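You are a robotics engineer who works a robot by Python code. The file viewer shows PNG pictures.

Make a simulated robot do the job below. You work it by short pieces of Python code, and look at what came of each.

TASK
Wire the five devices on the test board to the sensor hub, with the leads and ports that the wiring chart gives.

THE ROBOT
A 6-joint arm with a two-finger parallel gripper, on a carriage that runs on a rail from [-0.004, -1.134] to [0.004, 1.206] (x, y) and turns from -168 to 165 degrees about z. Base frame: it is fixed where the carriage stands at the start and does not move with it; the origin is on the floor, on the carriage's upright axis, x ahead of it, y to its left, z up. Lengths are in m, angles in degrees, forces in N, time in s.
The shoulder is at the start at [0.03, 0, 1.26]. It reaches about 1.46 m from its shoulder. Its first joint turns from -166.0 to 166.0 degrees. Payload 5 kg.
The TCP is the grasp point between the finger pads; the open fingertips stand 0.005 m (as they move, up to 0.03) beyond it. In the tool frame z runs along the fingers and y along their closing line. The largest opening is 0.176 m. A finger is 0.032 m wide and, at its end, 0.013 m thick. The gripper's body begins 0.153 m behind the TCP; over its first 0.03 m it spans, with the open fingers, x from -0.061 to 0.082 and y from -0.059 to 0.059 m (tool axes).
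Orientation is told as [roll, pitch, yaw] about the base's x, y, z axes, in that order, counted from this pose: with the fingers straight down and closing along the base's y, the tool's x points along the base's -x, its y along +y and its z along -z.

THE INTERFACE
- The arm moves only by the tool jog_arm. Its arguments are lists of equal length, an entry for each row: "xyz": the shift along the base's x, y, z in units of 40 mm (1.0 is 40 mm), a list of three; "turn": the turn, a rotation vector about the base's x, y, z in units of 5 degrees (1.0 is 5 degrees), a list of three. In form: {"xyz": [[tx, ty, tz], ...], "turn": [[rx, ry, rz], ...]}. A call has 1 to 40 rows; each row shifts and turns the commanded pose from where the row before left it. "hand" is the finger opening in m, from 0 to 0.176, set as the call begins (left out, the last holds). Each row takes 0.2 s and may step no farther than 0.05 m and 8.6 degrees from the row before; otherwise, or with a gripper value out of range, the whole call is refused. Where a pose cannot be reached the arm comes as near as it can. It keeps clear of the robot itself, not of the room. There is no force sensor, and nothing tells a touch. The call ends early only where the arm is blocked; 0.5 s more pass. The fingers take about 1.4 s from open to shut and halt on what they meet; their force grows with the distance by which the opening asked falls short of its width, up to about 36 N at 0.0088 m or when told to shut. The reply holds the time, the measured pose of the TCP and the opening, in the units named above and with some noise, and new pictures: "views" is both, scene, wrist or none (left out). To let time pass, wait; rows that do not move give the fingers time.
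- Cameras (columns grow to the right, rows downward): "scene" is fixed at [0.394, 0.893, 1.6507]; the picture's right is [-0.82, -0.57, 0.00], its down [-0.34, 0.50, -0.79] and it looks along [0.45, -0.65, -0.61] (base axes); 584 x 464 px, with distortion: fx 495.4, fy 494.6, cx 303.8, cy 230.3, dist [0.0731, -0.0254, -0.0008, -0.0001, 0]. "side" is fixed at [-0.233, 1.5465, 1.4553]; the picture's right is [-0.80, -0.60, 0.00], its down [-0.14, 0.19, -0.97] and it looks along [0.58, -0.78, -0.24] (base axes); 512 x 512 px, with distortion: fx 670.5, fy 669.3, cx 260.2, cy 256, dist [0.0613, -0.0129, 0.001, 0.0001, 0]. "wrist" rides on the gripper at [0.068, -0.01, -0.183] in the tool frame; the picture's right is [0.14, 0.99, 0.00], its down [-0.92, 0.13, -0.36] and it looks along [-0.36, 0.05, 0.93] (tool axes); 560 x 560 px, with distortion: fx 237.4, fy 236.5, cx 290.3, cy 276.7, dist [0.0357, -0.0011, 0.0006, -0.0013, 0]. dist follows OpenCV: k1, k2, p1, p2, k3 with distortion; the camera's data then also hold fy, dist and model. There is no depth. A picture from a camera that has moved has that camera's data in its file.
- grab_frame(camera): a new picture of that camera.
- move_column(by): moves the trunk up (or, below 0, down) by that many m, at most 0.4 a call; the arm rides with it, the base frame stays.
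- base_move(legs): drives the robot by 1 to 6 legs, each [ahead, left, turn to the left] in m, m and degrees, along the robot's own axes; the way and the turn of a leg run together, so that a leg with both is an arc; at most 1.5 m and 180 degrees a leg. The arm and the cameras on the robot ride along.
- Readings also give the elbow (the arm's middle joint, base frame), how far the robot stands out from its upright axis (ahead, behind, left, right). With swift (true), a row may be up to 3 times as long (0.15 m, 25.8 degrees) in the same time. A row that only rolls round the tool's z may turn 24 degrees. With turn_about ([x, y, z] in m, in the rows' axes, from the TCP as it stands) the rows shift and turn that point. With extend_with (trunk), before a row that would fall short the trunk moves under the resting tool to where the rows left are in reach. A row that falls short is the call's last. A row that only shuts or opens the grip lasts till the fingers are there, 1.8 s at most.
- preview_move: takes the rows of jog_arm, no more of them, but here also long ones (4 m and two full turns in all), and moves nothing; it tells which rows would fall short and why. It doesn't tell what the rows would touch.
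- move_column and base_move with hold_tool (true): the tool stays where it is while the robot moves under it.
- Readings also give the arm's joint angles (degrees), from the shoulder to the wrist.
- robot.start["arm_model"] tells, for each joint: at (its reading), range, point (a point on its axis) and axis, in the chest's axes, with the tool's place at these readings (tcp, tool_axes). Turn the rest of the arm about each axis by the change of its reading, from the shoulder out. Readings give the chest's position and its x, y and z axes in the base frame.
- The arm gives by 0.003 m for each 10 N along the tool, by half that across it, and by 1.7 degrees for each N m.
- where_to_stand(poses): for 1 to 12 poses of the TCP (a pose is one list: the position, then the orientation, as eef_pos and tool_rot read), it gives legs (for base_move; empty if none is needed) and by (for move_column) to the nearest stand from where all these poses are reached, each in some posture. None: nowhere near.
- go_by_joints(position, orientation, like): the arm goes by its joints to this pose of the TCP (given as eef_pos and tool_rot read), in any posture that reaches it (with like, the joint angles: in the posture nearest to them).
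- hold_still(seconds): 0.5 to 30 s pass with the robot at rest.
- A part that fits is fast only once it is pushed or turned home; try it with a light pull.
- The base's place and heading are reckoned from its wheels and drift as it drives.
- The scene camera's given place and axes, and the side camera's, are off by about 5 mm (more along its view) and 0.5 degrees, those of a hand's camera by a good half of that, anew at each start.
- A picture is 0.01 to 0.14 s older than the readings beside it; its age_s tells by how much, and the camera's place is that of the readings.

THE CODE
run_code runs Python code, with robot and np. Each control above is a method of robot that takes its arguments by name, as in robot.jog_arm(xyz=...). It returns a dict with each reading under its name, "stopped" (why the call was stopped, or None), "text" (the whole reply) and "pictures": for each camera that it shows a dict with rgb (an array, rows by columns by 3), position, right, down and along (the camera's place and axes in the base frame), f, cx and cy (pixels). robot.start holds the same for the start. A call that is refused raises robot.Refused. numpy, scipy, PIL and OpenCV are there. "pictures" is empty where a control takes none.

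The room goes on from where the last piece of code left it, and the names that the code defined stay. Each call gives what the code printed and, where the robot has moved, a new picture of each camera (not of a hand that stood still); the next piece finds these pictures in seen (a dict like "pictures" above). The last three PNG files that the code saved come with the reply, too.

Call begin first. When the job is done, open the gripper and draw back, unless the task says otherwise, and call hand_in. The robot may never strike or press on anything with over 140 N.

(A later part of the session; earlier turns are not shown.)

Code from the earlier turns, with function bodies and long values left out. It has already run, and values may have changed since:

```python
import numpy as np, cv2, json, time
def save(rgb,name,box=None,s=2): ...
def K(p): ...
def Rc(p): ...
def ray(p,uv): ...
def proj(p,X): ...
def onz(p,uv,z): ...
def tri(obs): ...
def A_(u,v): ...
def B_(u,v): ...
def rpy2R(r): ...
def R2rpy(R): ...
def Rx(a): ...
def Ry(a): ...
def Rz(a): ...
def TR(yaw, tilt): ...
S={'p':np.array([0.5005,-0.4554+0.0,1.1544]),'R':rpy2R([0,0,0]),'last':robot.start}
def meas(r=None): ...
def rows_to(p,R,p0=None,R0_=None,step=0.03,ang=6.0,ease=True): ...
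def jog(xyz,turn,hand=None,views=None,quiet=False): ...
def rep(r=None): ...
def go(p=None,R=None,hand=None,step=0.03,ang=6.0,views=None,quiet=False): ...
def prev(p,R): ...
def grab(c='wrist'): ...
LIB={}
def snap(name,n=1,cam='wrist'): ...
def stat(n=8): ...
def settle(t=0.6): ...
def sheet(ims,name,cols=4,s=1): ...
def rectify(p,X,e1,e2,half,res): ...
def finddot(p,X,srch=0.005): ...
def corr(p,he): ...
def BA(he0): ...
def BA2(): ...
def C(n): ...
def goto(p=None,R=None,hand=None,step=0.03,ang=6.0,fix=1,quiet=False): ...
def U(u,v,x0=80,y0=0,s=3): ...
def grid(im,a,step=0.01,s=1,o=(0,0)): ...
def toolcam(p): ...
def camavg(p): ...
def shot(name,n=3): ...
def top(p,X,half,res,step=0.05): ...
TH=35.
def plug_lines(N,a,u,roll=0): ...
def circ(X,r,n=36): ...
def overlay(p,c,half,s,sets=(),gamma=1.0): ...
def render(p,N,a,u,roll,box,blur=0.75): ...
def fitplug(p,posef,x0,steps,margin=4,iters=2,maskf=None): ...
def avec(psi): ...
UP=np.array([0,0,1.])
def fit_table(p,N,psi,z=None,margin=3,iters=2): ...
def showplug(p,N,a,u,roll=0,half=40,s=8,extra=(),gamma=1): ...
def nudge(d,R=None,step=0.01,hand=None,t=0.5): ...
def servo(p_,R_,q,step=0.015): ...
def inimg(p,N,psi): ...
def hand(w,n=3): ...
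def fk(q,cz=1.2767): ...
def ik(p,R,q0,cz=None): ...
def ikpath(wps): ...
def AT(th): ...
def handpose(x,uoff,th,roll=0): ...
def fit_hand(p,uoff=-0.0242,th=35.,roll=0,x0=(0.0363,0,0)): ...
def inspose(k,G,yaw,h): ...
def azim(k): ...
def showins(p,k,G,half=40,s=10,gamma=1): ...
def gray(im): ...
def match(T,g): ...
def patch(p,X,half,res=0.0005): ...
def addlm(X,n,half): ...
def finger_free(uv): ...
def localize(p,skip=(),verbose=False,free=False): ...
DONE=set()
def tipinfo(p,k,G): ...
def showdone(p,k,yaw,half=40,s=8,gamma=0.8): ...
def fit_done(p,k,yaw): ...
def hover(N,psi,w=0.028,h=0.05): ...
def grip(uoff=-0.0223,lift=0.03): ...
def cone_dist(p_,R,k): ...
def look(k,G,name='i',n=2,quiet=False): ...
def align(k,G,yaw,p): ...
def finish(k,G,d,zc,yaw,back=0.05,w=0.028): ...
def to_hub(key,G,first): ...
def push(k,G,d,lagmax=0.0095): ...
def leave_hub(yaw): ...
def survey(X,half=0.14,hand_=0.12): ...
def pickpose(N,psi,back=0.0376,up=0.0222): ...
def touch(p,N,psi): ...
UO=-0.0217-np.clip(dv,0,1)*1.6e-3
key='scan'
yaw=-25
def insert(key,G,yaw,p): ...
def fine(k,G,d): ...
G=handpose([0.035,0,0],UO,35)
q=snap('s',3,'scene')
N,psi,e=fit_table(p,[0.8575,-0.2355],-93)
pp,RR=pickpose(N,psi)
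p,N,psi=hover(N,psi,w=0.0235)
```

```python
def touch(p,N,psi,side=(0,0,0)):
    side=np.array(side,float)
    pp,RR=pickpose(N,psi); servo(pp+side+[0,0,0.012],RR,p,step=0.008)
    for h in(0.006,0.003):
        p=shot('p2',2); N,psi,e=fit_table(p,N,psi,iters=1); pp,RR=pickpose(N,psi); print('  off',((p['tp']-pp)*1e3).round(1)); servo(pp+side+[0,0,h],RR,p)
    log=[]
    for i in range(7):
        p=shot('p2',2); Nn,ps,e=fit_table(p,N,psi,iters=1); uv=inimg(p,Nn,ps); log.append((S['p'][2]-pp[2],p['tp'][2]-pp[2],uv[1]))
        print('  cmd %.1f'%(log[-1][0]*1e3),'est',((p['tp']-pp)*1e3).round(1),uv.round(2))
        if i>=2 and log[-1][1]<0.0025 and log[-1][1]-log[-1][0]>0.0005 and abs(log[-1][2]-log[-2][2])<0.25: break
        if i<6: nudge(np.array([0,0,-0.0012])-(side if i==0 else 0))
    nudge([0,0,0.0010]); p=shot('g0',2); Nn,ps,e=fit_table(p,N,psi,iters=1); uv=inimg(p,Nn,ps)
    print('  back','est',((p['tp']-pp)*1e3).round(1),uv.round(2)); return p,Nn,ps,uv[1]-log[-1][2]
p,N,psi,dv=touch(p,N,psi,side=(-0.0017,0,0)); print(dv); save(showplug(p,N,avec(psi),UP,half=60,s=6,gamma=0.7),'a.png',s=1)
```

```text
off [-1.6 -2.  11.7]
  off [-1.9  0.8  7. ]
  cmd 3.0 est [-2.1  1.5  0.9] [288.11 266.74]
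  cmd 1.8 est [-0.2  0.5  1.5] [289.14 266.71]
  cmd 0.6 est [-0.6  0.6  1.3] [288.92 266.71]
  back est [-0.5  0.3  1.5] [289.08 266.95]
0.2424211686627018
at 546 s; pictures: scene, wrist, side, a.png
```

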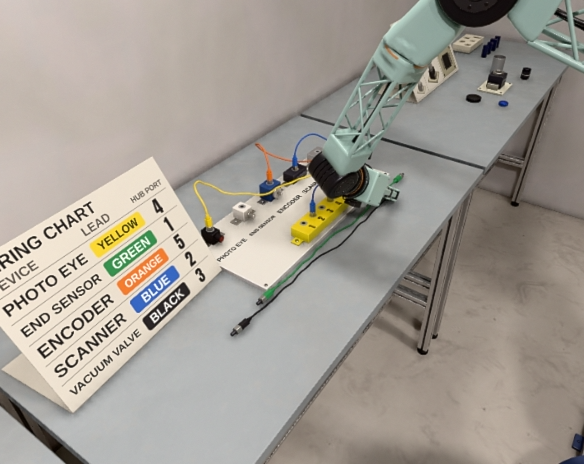

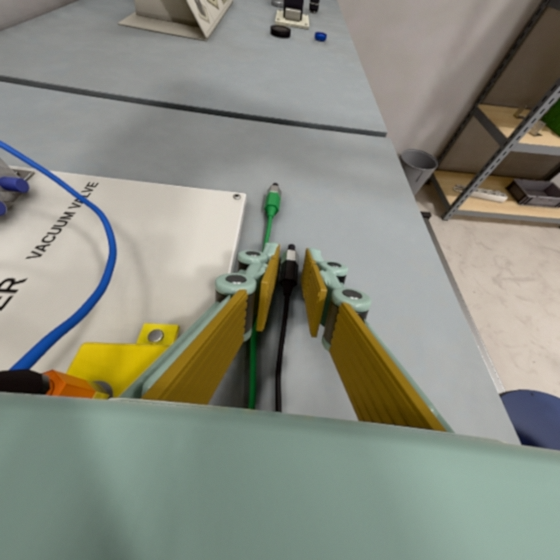

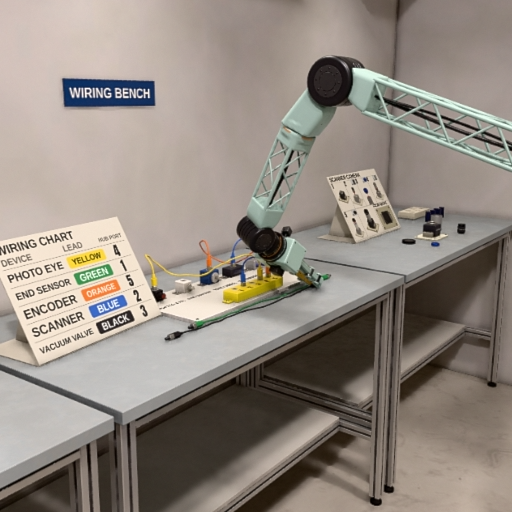

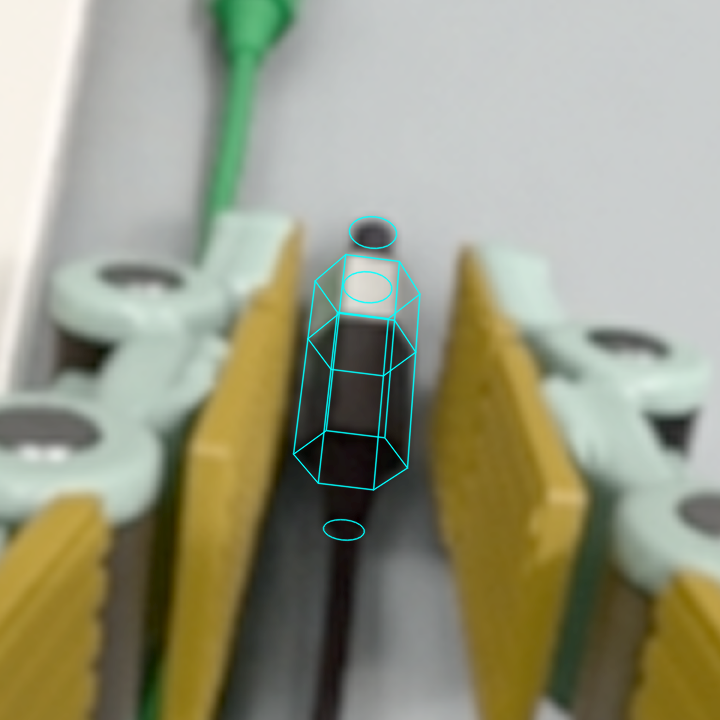

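```python
UO=-0.0220
def grip(uoff=-0.0223,lift=0.03):
    if S['last']['width']>0.025: hand(0.021)
    print('w',hand(0.0)); p1=shot('g1',2); nudge([0,0,lift]); p2=shot('g2',3); w=S['last']['width']
    roll=0 if w>0.0163 else 30
    G1,x1,e1=fit_hand(p1,uoff,TH,roll,x0=(0.0365,0,0)); G,x,e=fit_hand(p2,uoff,TH,roll,x0=x1); print('w',w,x1,round(e1,1),x,round(e,1))
    sheet([showplug(toolcam(q),*g,half=35,gamma=0.8) for q,g in((p1,G1),(p2,G))],'b.png',2)
    return handpose([x[0],x[1]*0.5,0],uoff,TH,roll)
G=grip(UO)
```

```text
w 0.0171
w 0.0171 [ 0.0365 -0.0001  1.0144] 6.6 [ 0.0367 -0.0003  0.838 ] 7.6
at 550 s; pictures: scene, wrist, side, b.png
```

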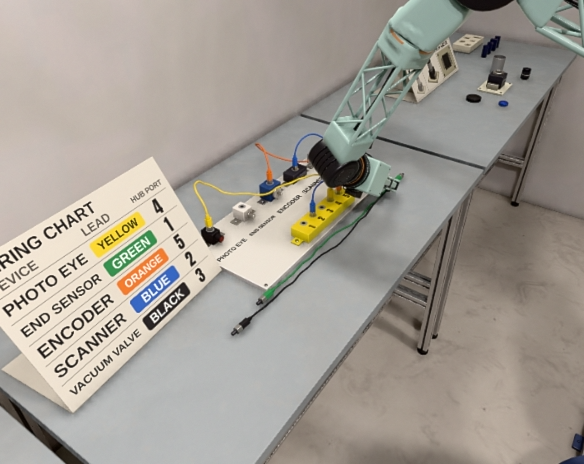

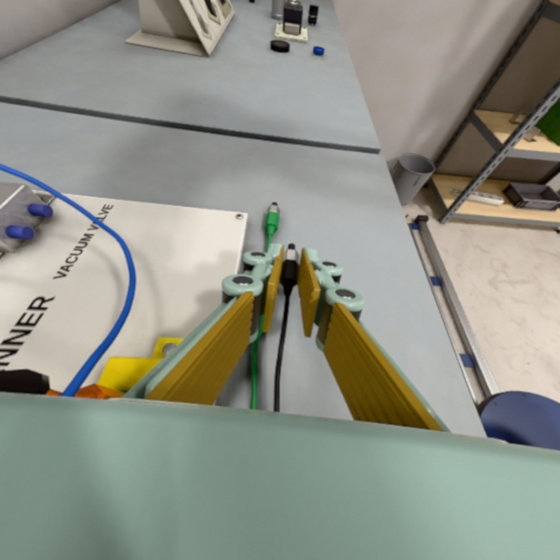

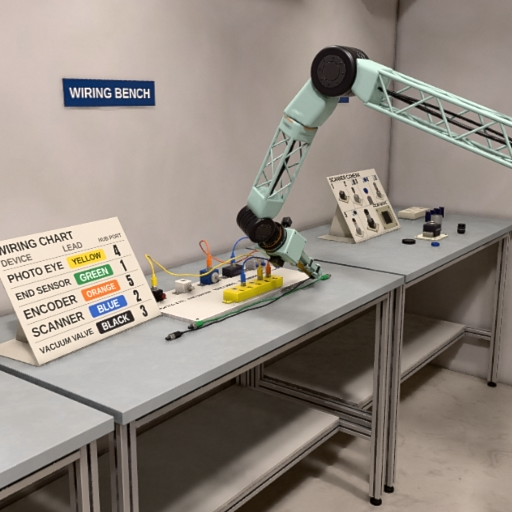

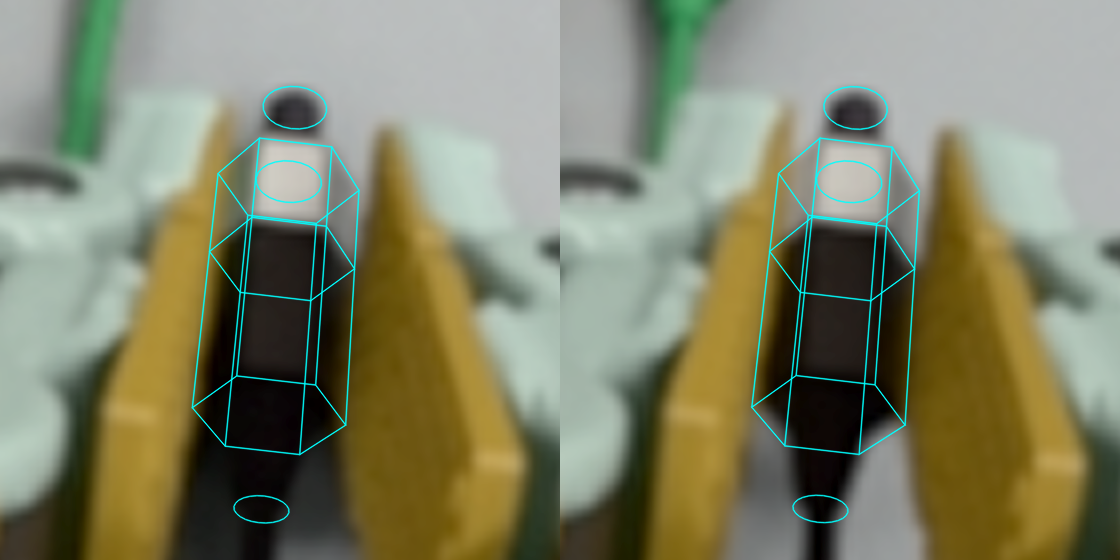

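```python
key='h3'; yaw=azim(key); pI,RI=inspose(key,G,yaw,0.02); t=np.tan(np.radians(yaw))
W=[([0.83,-0.17,1.02],S['R']),([0.82,0.82*t,1.05],TR(yaw,5)),([0.85,0.85*t,1.0],RI),(pI+[-0.05,0,0],RI)]
for w in W: go(*w,step=0.02,ang=5,quiet=True)
settle(0.8); rep(); p,d=look(key,G,n=3); print(fit_hand(p,UO,x0=(0.0365,0,0))[1:])
q=snap('s',3,'scene'); save(q['rgb'],'b.png',(220,120,420,340),4)
```

```text
t 562.1 pos [ 0.8889 -0.0163  0.9667] err mm [ 0.4 -0.2 -3.1] rot err [-0.08 -0.1  -0.27] w 0.0171 q [0.9, 45.9, 0.0, 118.5, 0.8, -19.5, -0.5]
  tip mm [-48.8   1.6  17. ] lean [ 0.1 -0.1] w 0.0171 (array([ 0.0376, -0.0005,  1.1237]), np.float64(8.025566696937105))
at 562 s; pictures: scene, wrist, side, b.png
```

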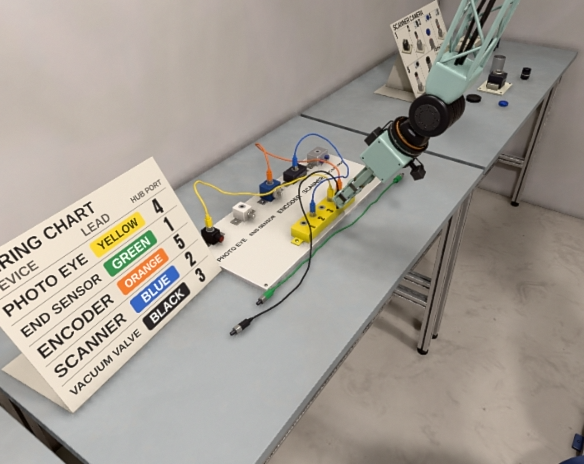

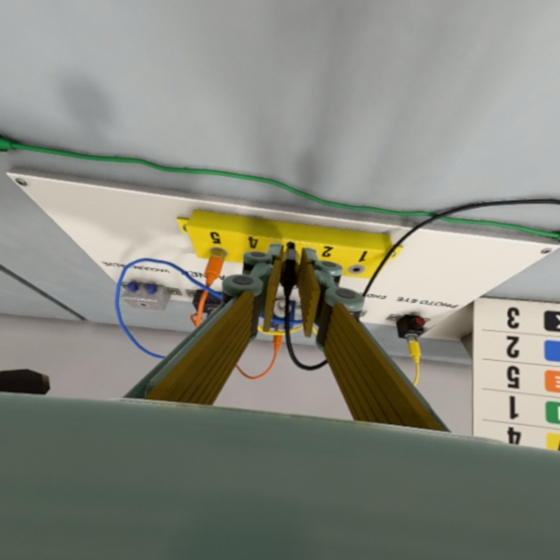

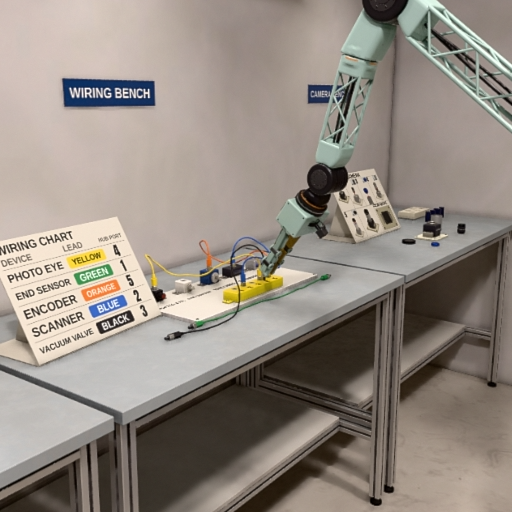

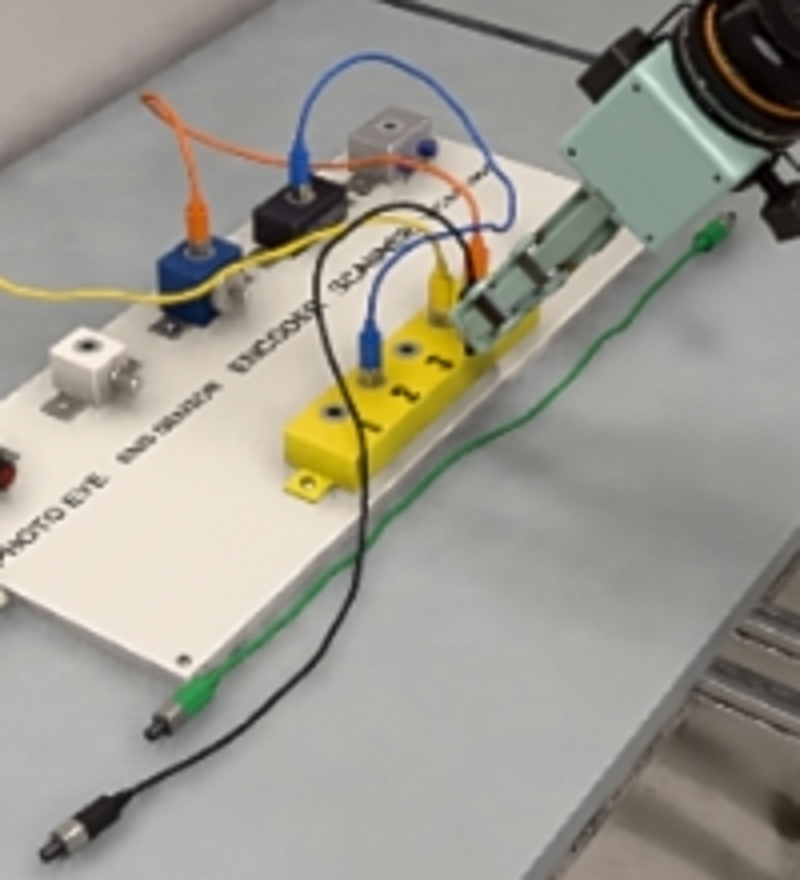

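```python
G=handpose([0.0369,-0.0002,0],UO,35)
pI,RI=inspose(key,G,yaw,0.017); servo(pI,RI,p,step=0.008); p,d=look(key,G,n=3); print(fit_hand(p,UO,x0=(0.0365,0,0))[1:]); localize(camavg(LIB['i']),skip=DONE,verbose=True)
save(showins(p,key,G,60,6,0.7),'a.png',s=1)
q=snap('s',3,'scene'); save(q['rgb'],'b.png',(270,140,390,250),6)
```

```text
tip mm [-1.4  0.2 17.3] lean [-0.  -0.1] w 0.0171 (array([ 0.0371, -0.0001,  0.4883]), np.float64(10.102828628832585))
loc 10 rms px 0.08 [-0.1  0.1 -0.5] [-0.08  0.02 -0.08]
at 565 s; pictures: scene, wrist, side, a.png, b.png
```

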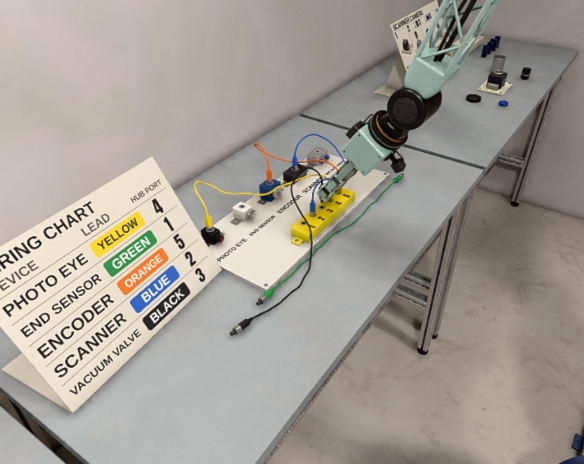

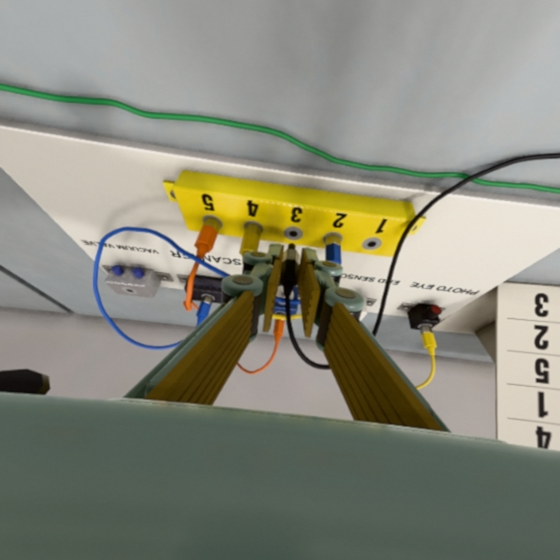

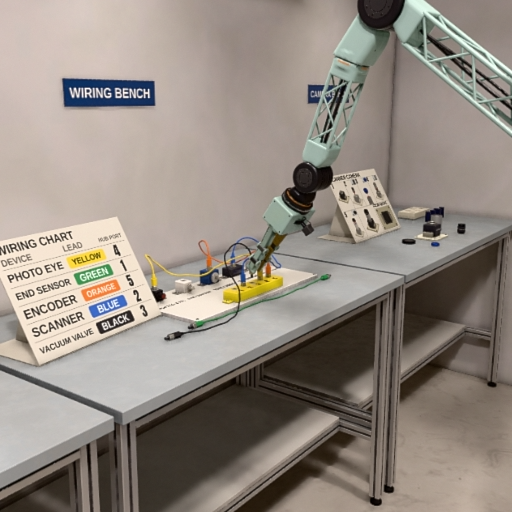

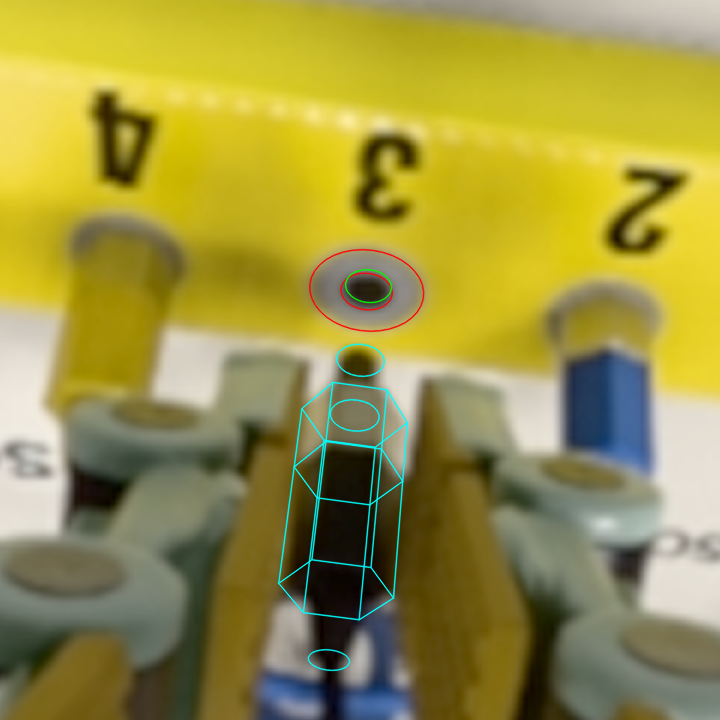

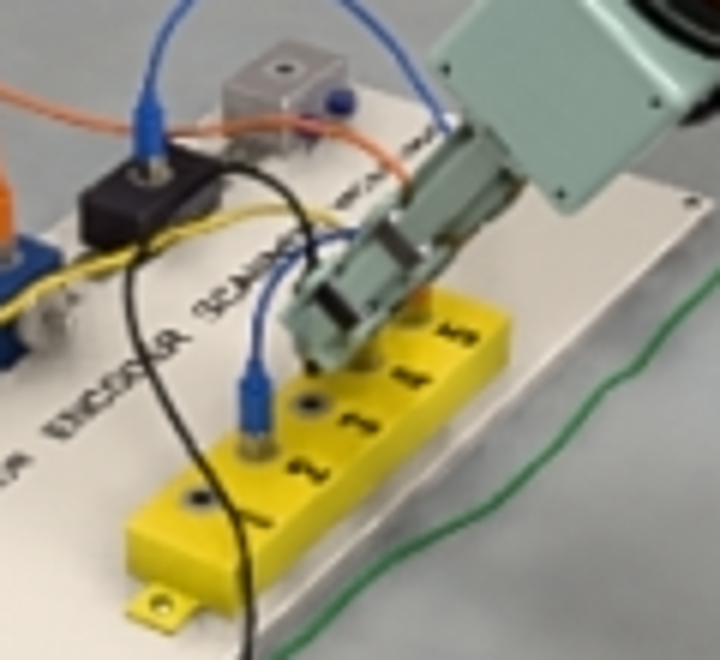

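```python
def insert(key,G,yaw,p,w=0.028):
    p,d=align(key,G,yaw,p); p,d=fine(key,G,d); im0=showins(p,key,G,30,7,0.8)
    p,d,zc,ok=push(key,G,d); print(ok,fit_hand(p,UO,x0=(0.036,0,0))[1:]); sheet([im0,showins(p,key,G,30,7,0.8)],'b.png',2)
    if ok: p=finish(key,G,d,zc,yaw,w=w)
    return p,d,zc,ok
p,d,zc,ok=insert(key,G,yaw,p,w=0.025)
```

```text
tip mm [-0.2  0.8  9.5] lean [-0.  -0.1] w 0.0171 
  tip mm [-0.6 -0.6  4.4] lean [-0.1 -0.1] w 0.0171 
  tip mm [ 0.2 -0.1  3.6] lean [-0.  -0.1] w 0.0171 
  tip mm [-0.6 -0.7  2. ] lean [-0.1 -0.1] w 0.0171 
  tip mm [ 0.2 -0.1  1. ] lean [-0.  -0.1] w 0.0171 
  tip mm [-0.1 -0.1  0.2] lean [-0.  -0.1] w 0.0171 cmd -1.0
  tip mm [-0.4  0.2 -2.2] lean [-0. -0.] w 0.0171 cmd -3.0
  tip mm [-0.3  0.1 -2.8] lean [-0.   0.1] w 0.0171 cmd -5.0
  tip mm [-0.3  0.1 -4.9] lean [0.1 0.1] w 0.0171 cmd -7.0
  tip mm [-0.2  0.  -5.6] lean [-0.  -0.2] w 0.0171 cmd -9.0
  tip mm [ 0.6 -0.1 -6.7] lean [ 0.3 -0.1] w 0.0171 cmd -11.0
  tip mm [ 0.8 -0.3 -7.4] lean [ 0.3 -0.4] w 0.0171 cmd -13.0
  tip mm [ 0.7 -0.  -9.8] lean [0.4 0.1] w 0.0171 cmd -14.5
  tip mm [  0.7  -0.2 -11.6] lean [ 0.4 -0.5] w 0.0171 cmd -16.0
  tip mm [  0.8  -0.2 -12.1] lean [ 0.6 -0.8] w 0.0171 cmd -17.5
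  tip mm [  0.8  -0.3 -12.9] lean [ 0.7 -0.5] w 0.0171 cmd -19.0
  tip mm [  0.7  -0.2 -13.3] lean [ 1.  -0.6] w 0.0171 cmd -20.5
  tip mm [  0.7  -0.1 -13.7] lean [ 0.8 -0.4] w 0.0171 cmd -22.0
  tip mm [  0.9  -0.  -14.2] lean [ 0.9 -0.2] w 0.0171 cmd -23.5
  tip mm [  0.9  -0.  -14.5] lean [ 1.2 -0.1] w 0.0171 cmd -25.0
True (array([ 0.0349, -0.    ,  0.2459]), np.float64(8.07218690021944))
  tip mm [  0.5  -0.1 -14.6] lean [-0.4 -0.3] w 0.0171 pull
  tip mm [  0.5   0.1 -14.6] lean [ 0.2 -0. ] w 0.0171 press
loc 7 rms px 0.10 [ 0.3  0.5 -0.5] [ 0.01 -0.03 -0.03]
seat (array([-0.0008, -0.0001, 17.3766]), np.float64(15.079027157239775))
at 594 s; pictures: scene, wrist, side, b.png, a.png
```

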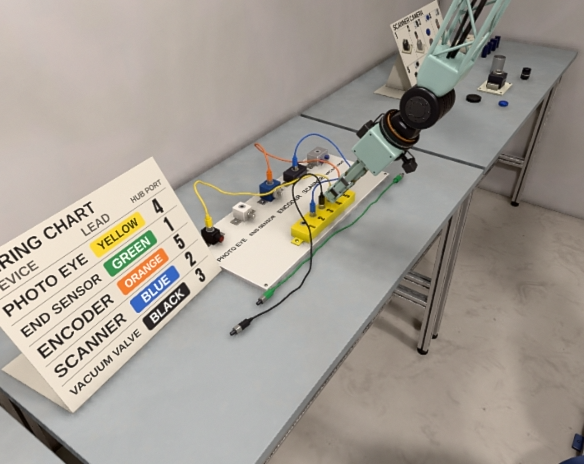

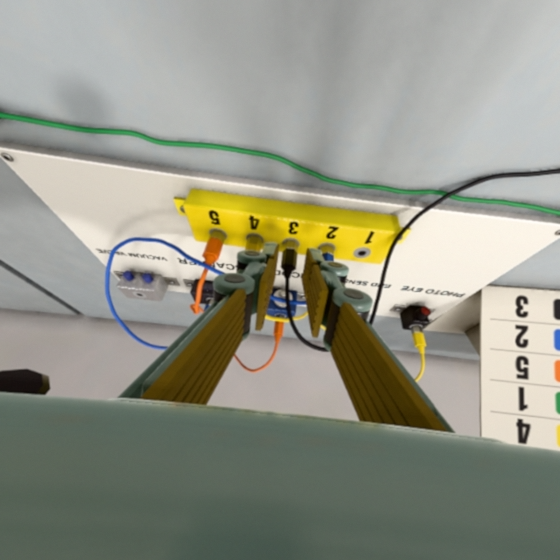

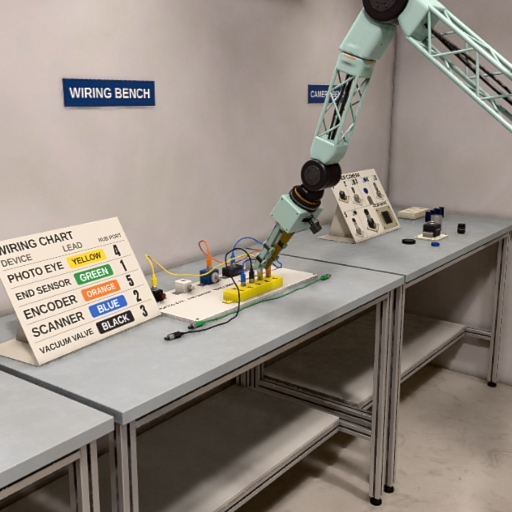

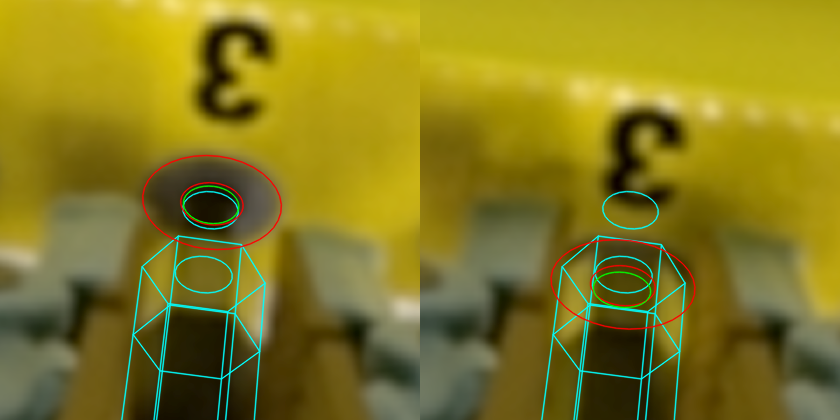

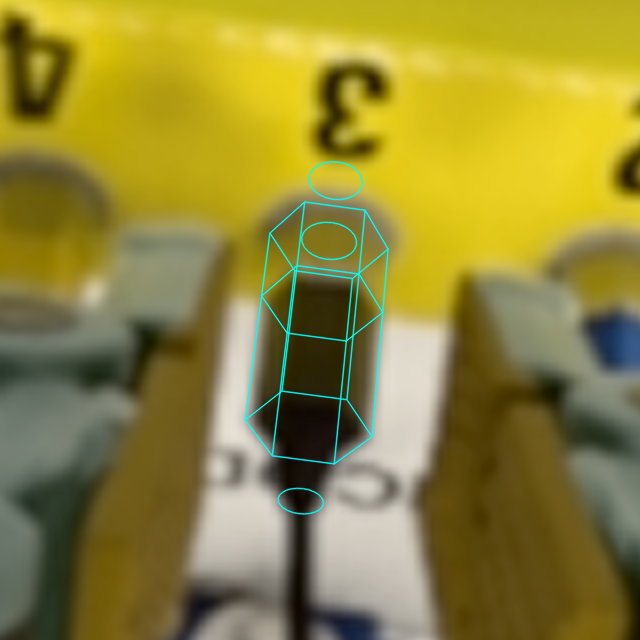

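```python
leave_hub(yaw); p=survey([0.87,0.36])
```

```text
t 602.1 pos [0.9038 0.3592 1.0417] err mm [-1.2 -0.8  1.7] rot err [ 0.   0.1 -0.2] w 0.1197 q [-22.3, 52.5, 0.0, 74.5, -0.1, 53.1, 22.5]
at 602 s; pictures: scene, wrist, side, a.png
```

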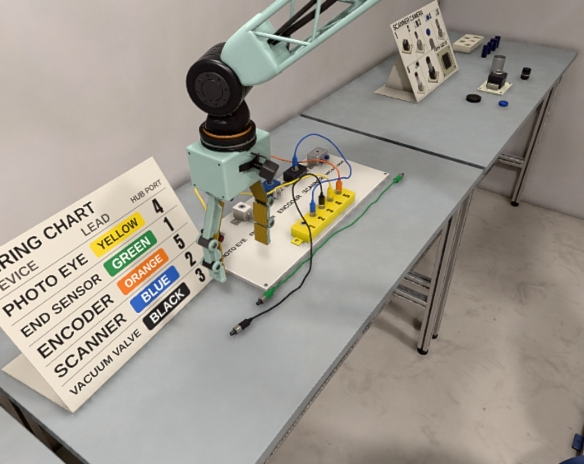

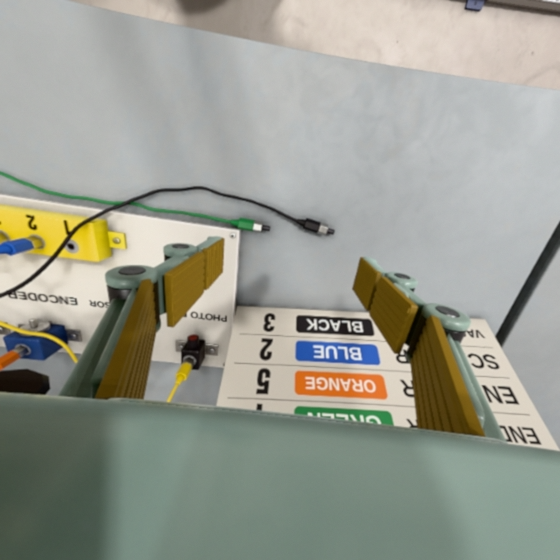

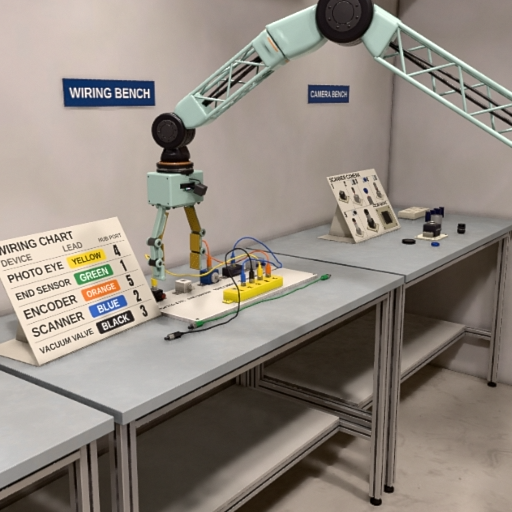

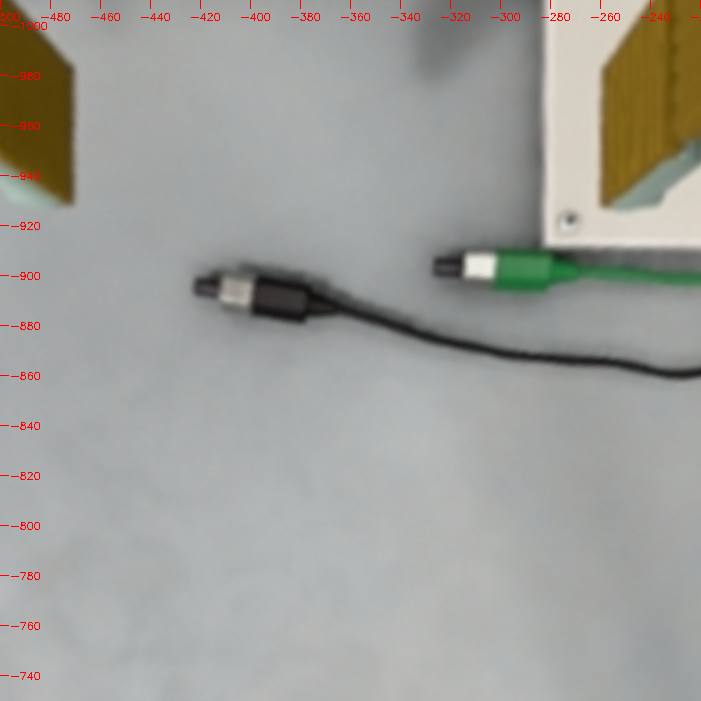

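```python
N,psi,e=fit_table(p,[0.8945,0.412],82); print(N,psi,e)
pp,RR=pickpose(N,psi); ikpath([(pp+[-0.02,0,0.15],RR),(pp,RR)])
go(pp+[-0.02,0,0.15],RR,hand=0.028,quiet=True)
p,N,psi=hover(N,psi)
```

```text
[0.8945 0.41   0.8665] 80.67280654918292 5.8924496351381155
[0.868 0.373 1.039] [ -7.  52.   0. 100.  86.  52.  35.] min|q5| 51.8 cost 2.4e-22
[0.888 0.373 0.889] [-7. 65.  0. 94. 90. 52. 27.] min|q5| 51.7 cost 1.0e-16
t 609.5 pos [0.8885 0.3734 0.9392] err mm [0.1 0.5 0.5] rot err [ 0.2  -0.03  0.13] w 0.0274 q [-7.2, 60.6, 0.0, 95.3, 88.4, 51.9, 29.8]
fit [0.8935 0.4109 0.8665] 81.7 5.4
fit [0.8942 0.4112 0.8665] 81.0 5.6 off [ 1.   0.2 20.2]
at 611 s; pictures: scene, wrist, side, a.png
```

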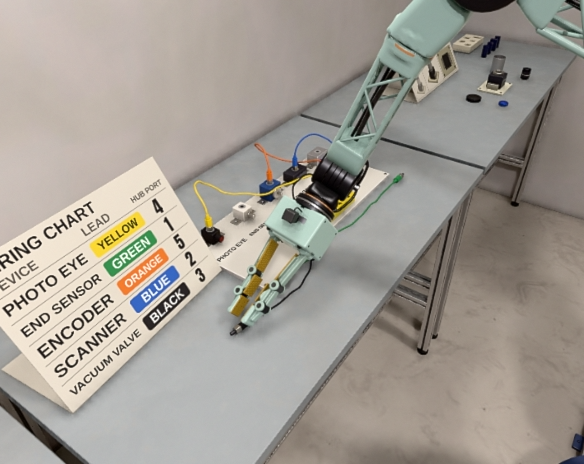

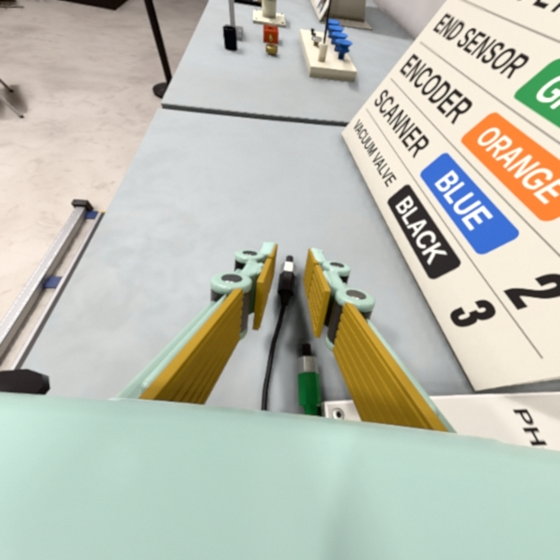

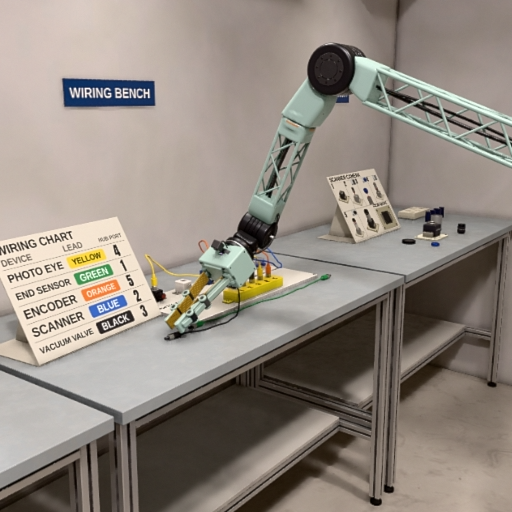

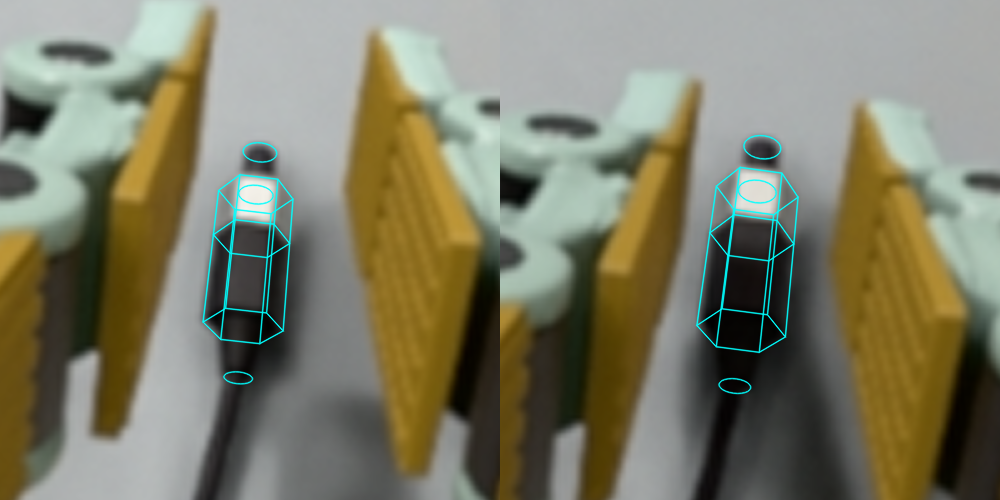

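```python
p,N,psi,dv=touch(p,N,psi); print(dv); UO=-0.0217-np.clip(dv,0,1)*1.6e-3; G=grip(UO)
```

```text
off [ 0.2 -0.4 11.4]
  off [-1.   1.   5.3]
  cmd 3.0 est [-1.1 -0.2  3.4] [288.75 268.04]
  cmd 1.8 est [-1.2  0.6  2.2] [289.09 267.14]
  cmd 0.6 est [-0.4  0.7  2. ] [289.3  266.48]
  cmd -0.6 est [-0.2  0.8  1.7] [288.89 265.89]
  cmd -1.8 est [-0.2  0.8  1.7] [288.9  265.78]
  back est [-0.2  0.8  1.7] [289.04 265.85]
0.07721400990487837
w 0.017
w 0.017 [ 0.0372 -0.0003  1.3516] 5.8 [ 0.0373 -0.0003  1.1959] 7.6
at 625 s; pictures: scene, wrist, side, b.png
```

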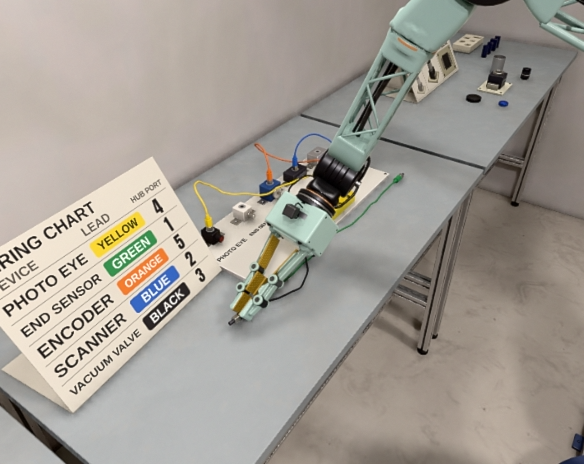

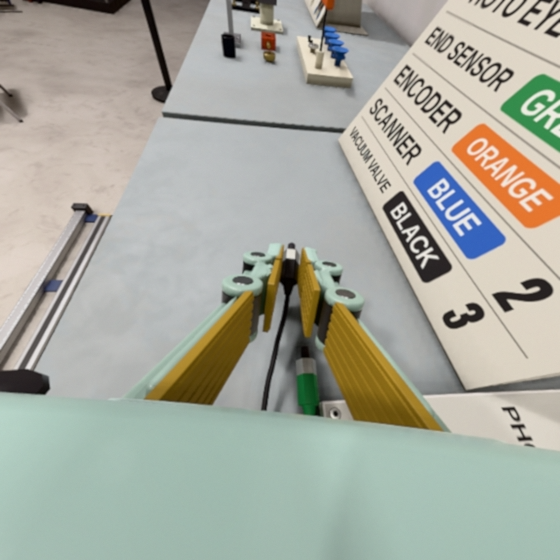

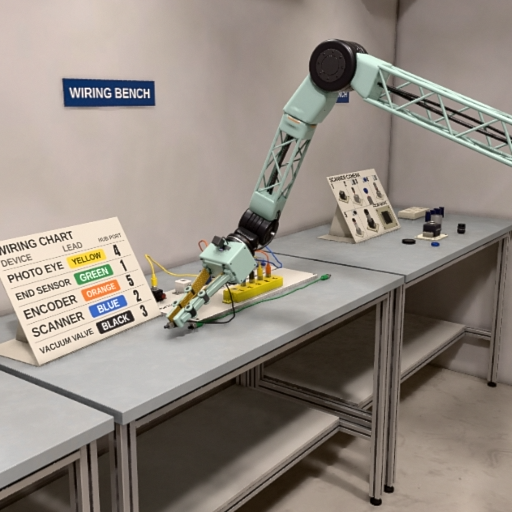

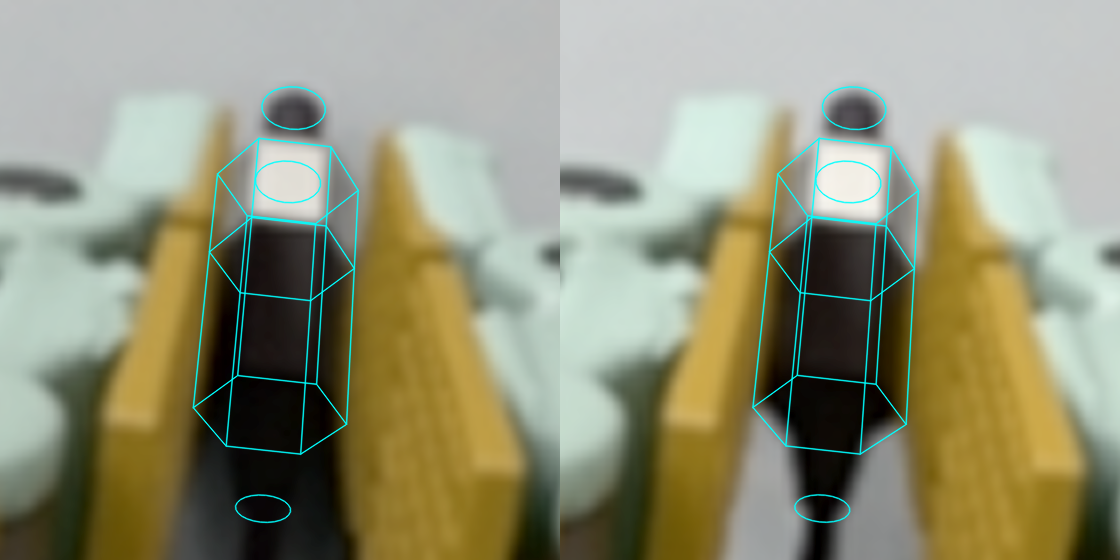

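```python
key='vac'; yaw=35; pI,RI=inspose(key,G,yaw,0.03)
W=[([0.87,0.30,1.06],TR(-92,50)),([0.95,0.16,1.22],TR(-25,0)),([1.07,0.06,1.25],TR(35,-25)),([1.12,-0.16,1.20],RI),([1.12,-0.28,1.09],RI)]
ikpath(W+[(pI,RI)]); print([round(cone_dist(*w,'h3'),3) for w in W+[(pI,RI)]])
for w in W[:4]: go(*w,step=0.02,ang=5,quiet=True)
settle(1); rep()
```

```text
[0.87 0.3  1.06] [-3. 51.  0. 95. 68. 55. 43.] min|q5| 51.9 cost 1.5e-15
[0.95 0.16 1.22] [-10.  44.   0.  69.   0.  67.  35.] min|q5| 55.8 cost 1.6e-23
[1.07 0.06 1.25] [  1.  43.   0.  71.  20.  47. -48.] min|q5| 46.8 cost 1.2e-24
[ 1.12 -0.16  1.2 ] [ 16.  50.   0.  66.  38.  47. -73.] min|q5| 45.1 cost 5.6e-14
[ 1.12 -0.28  1.09] [ 23.  59.   0.  61.  41.  48. -82.] min|q5| 46.7 cost 6.7e-16
[ 1.112 -0.27   0.984] [ 22.  64.   0.  64.  47.  42. -90.] min|q5| 41.6 cost 1.5e-17
[np.float64(0.332), np.float64(0.315), np.float64(0.345), np.float64(0.342), np.float64(0.343), np.float64(0.298)]
t 640.6 pos [ 1.1165 -0.1592  1.2015] err mm [-3.5  0.8  1.5] rot err [-0.01 -0.13 -0.36] w 0.017 q [16.1, 50.0, 0.0, 66.7, 38.1, 46.0, -73.6]
at 641 s; pictures: scene, wrist, side
```

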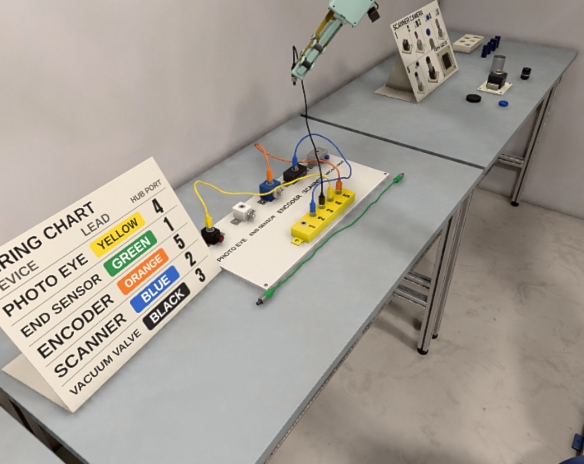

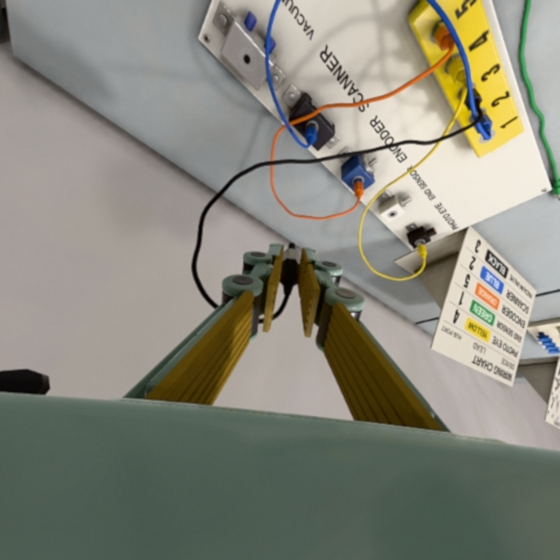

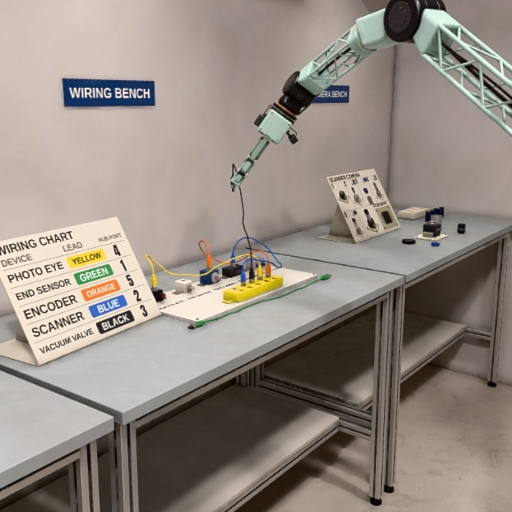

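```python
go([1.15,-0.26,1.12],RI,step=0.015,quiet=True); go([1.14,-0.275,1.04],RI,step=0.012,quiet=True); settle(1); rep()
q=snap('s',3,'scene'); save(q['rgb'],'b.png',(250,70,410,230),5)
```

```text
t 646.6 pos [ 1.1395 -0.2754  1.0411] err mm [-0.5 -0.4  1.1] rot err [-0.07 -0.05 -0.26] w 0.017 q [22.0, 63.0, 0.0, 57.9, 41.6, 46.3, -82.8]
at 647 s; pictures: scene, wrist, side, b.png
```

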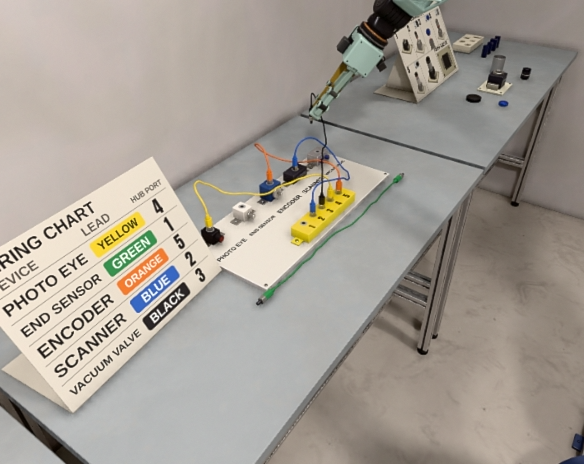

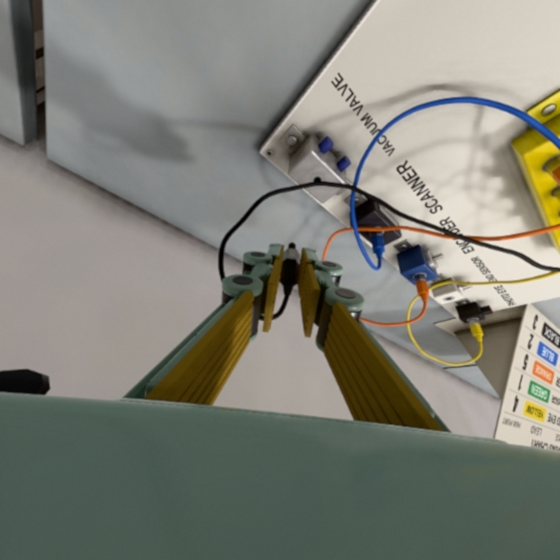

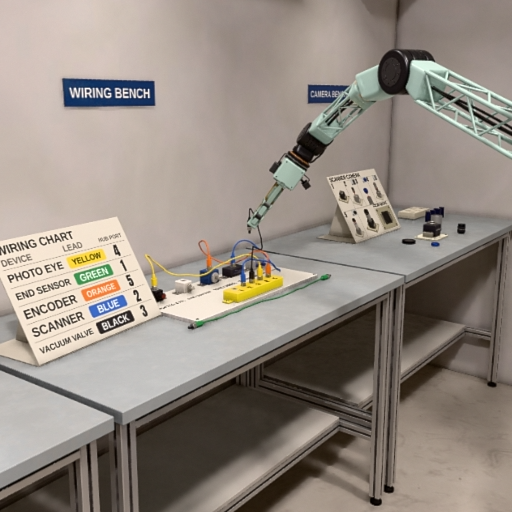

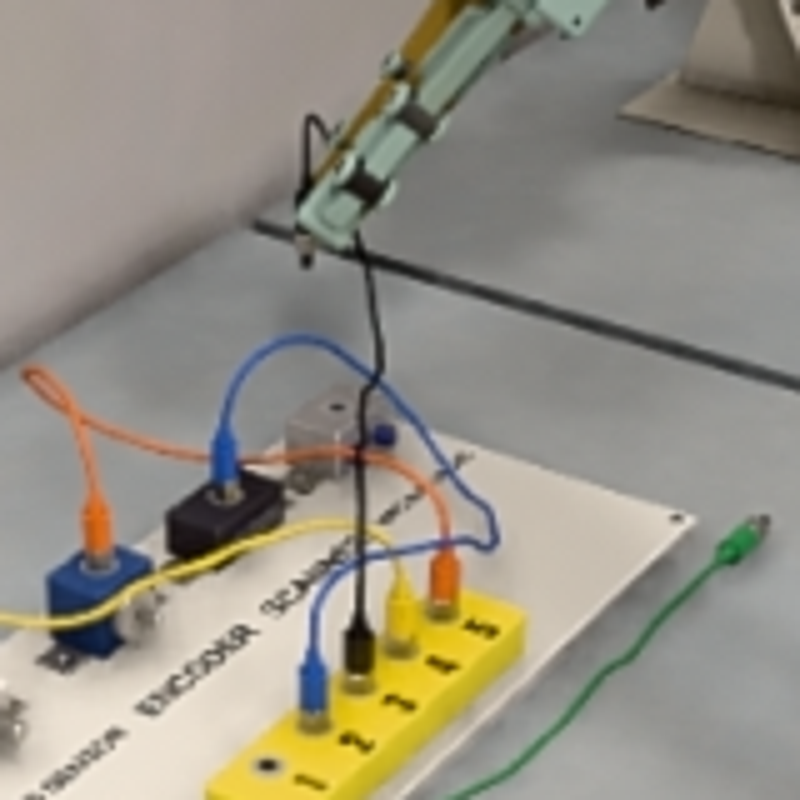

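```python
go(pI+[0.015,-0.003,0.01],RI,step=0.01,quiet=True); go(pI,RI,step=0.008,quiet=True); settle(1); rep()
p,d=look(key,G,n=3); print(fit_hand(p,UO,x0=(0.037,0,0))[1:]); localize(camavg(LIB['i']),skip=DONE,verbose=True); save(showins(p,key,G,80,5,0.8),'a.png',s=1)
q=snap('s',3,'scene'); save(q['rgb'],'b.png',(270,90,390,220),6)
```

```text
t 651.0 pos [ 1.1122 -0.2689  0.9834] err mm [-0.2  0.9 -0.7] rot err [-0.01 -0.13 -0.26] w 0.017 q [22.2, 63.4, 0.0, 64.9, 47.0, 41.2, -90.4]
  tip mm [-0.4  1.3 29.1] lean [ 0.2 -0. ] w 0.017 (array([ 0.0379, -0.0001, -0.3944]), np.float64(6.9955943279890045))
loc 7 rms px 0.11 [-0.4  0.3 -0.5] [-0.06 -0.01 -0.04]
at 651 s; pictures: scene, wrist, side, a.png, b.png
```

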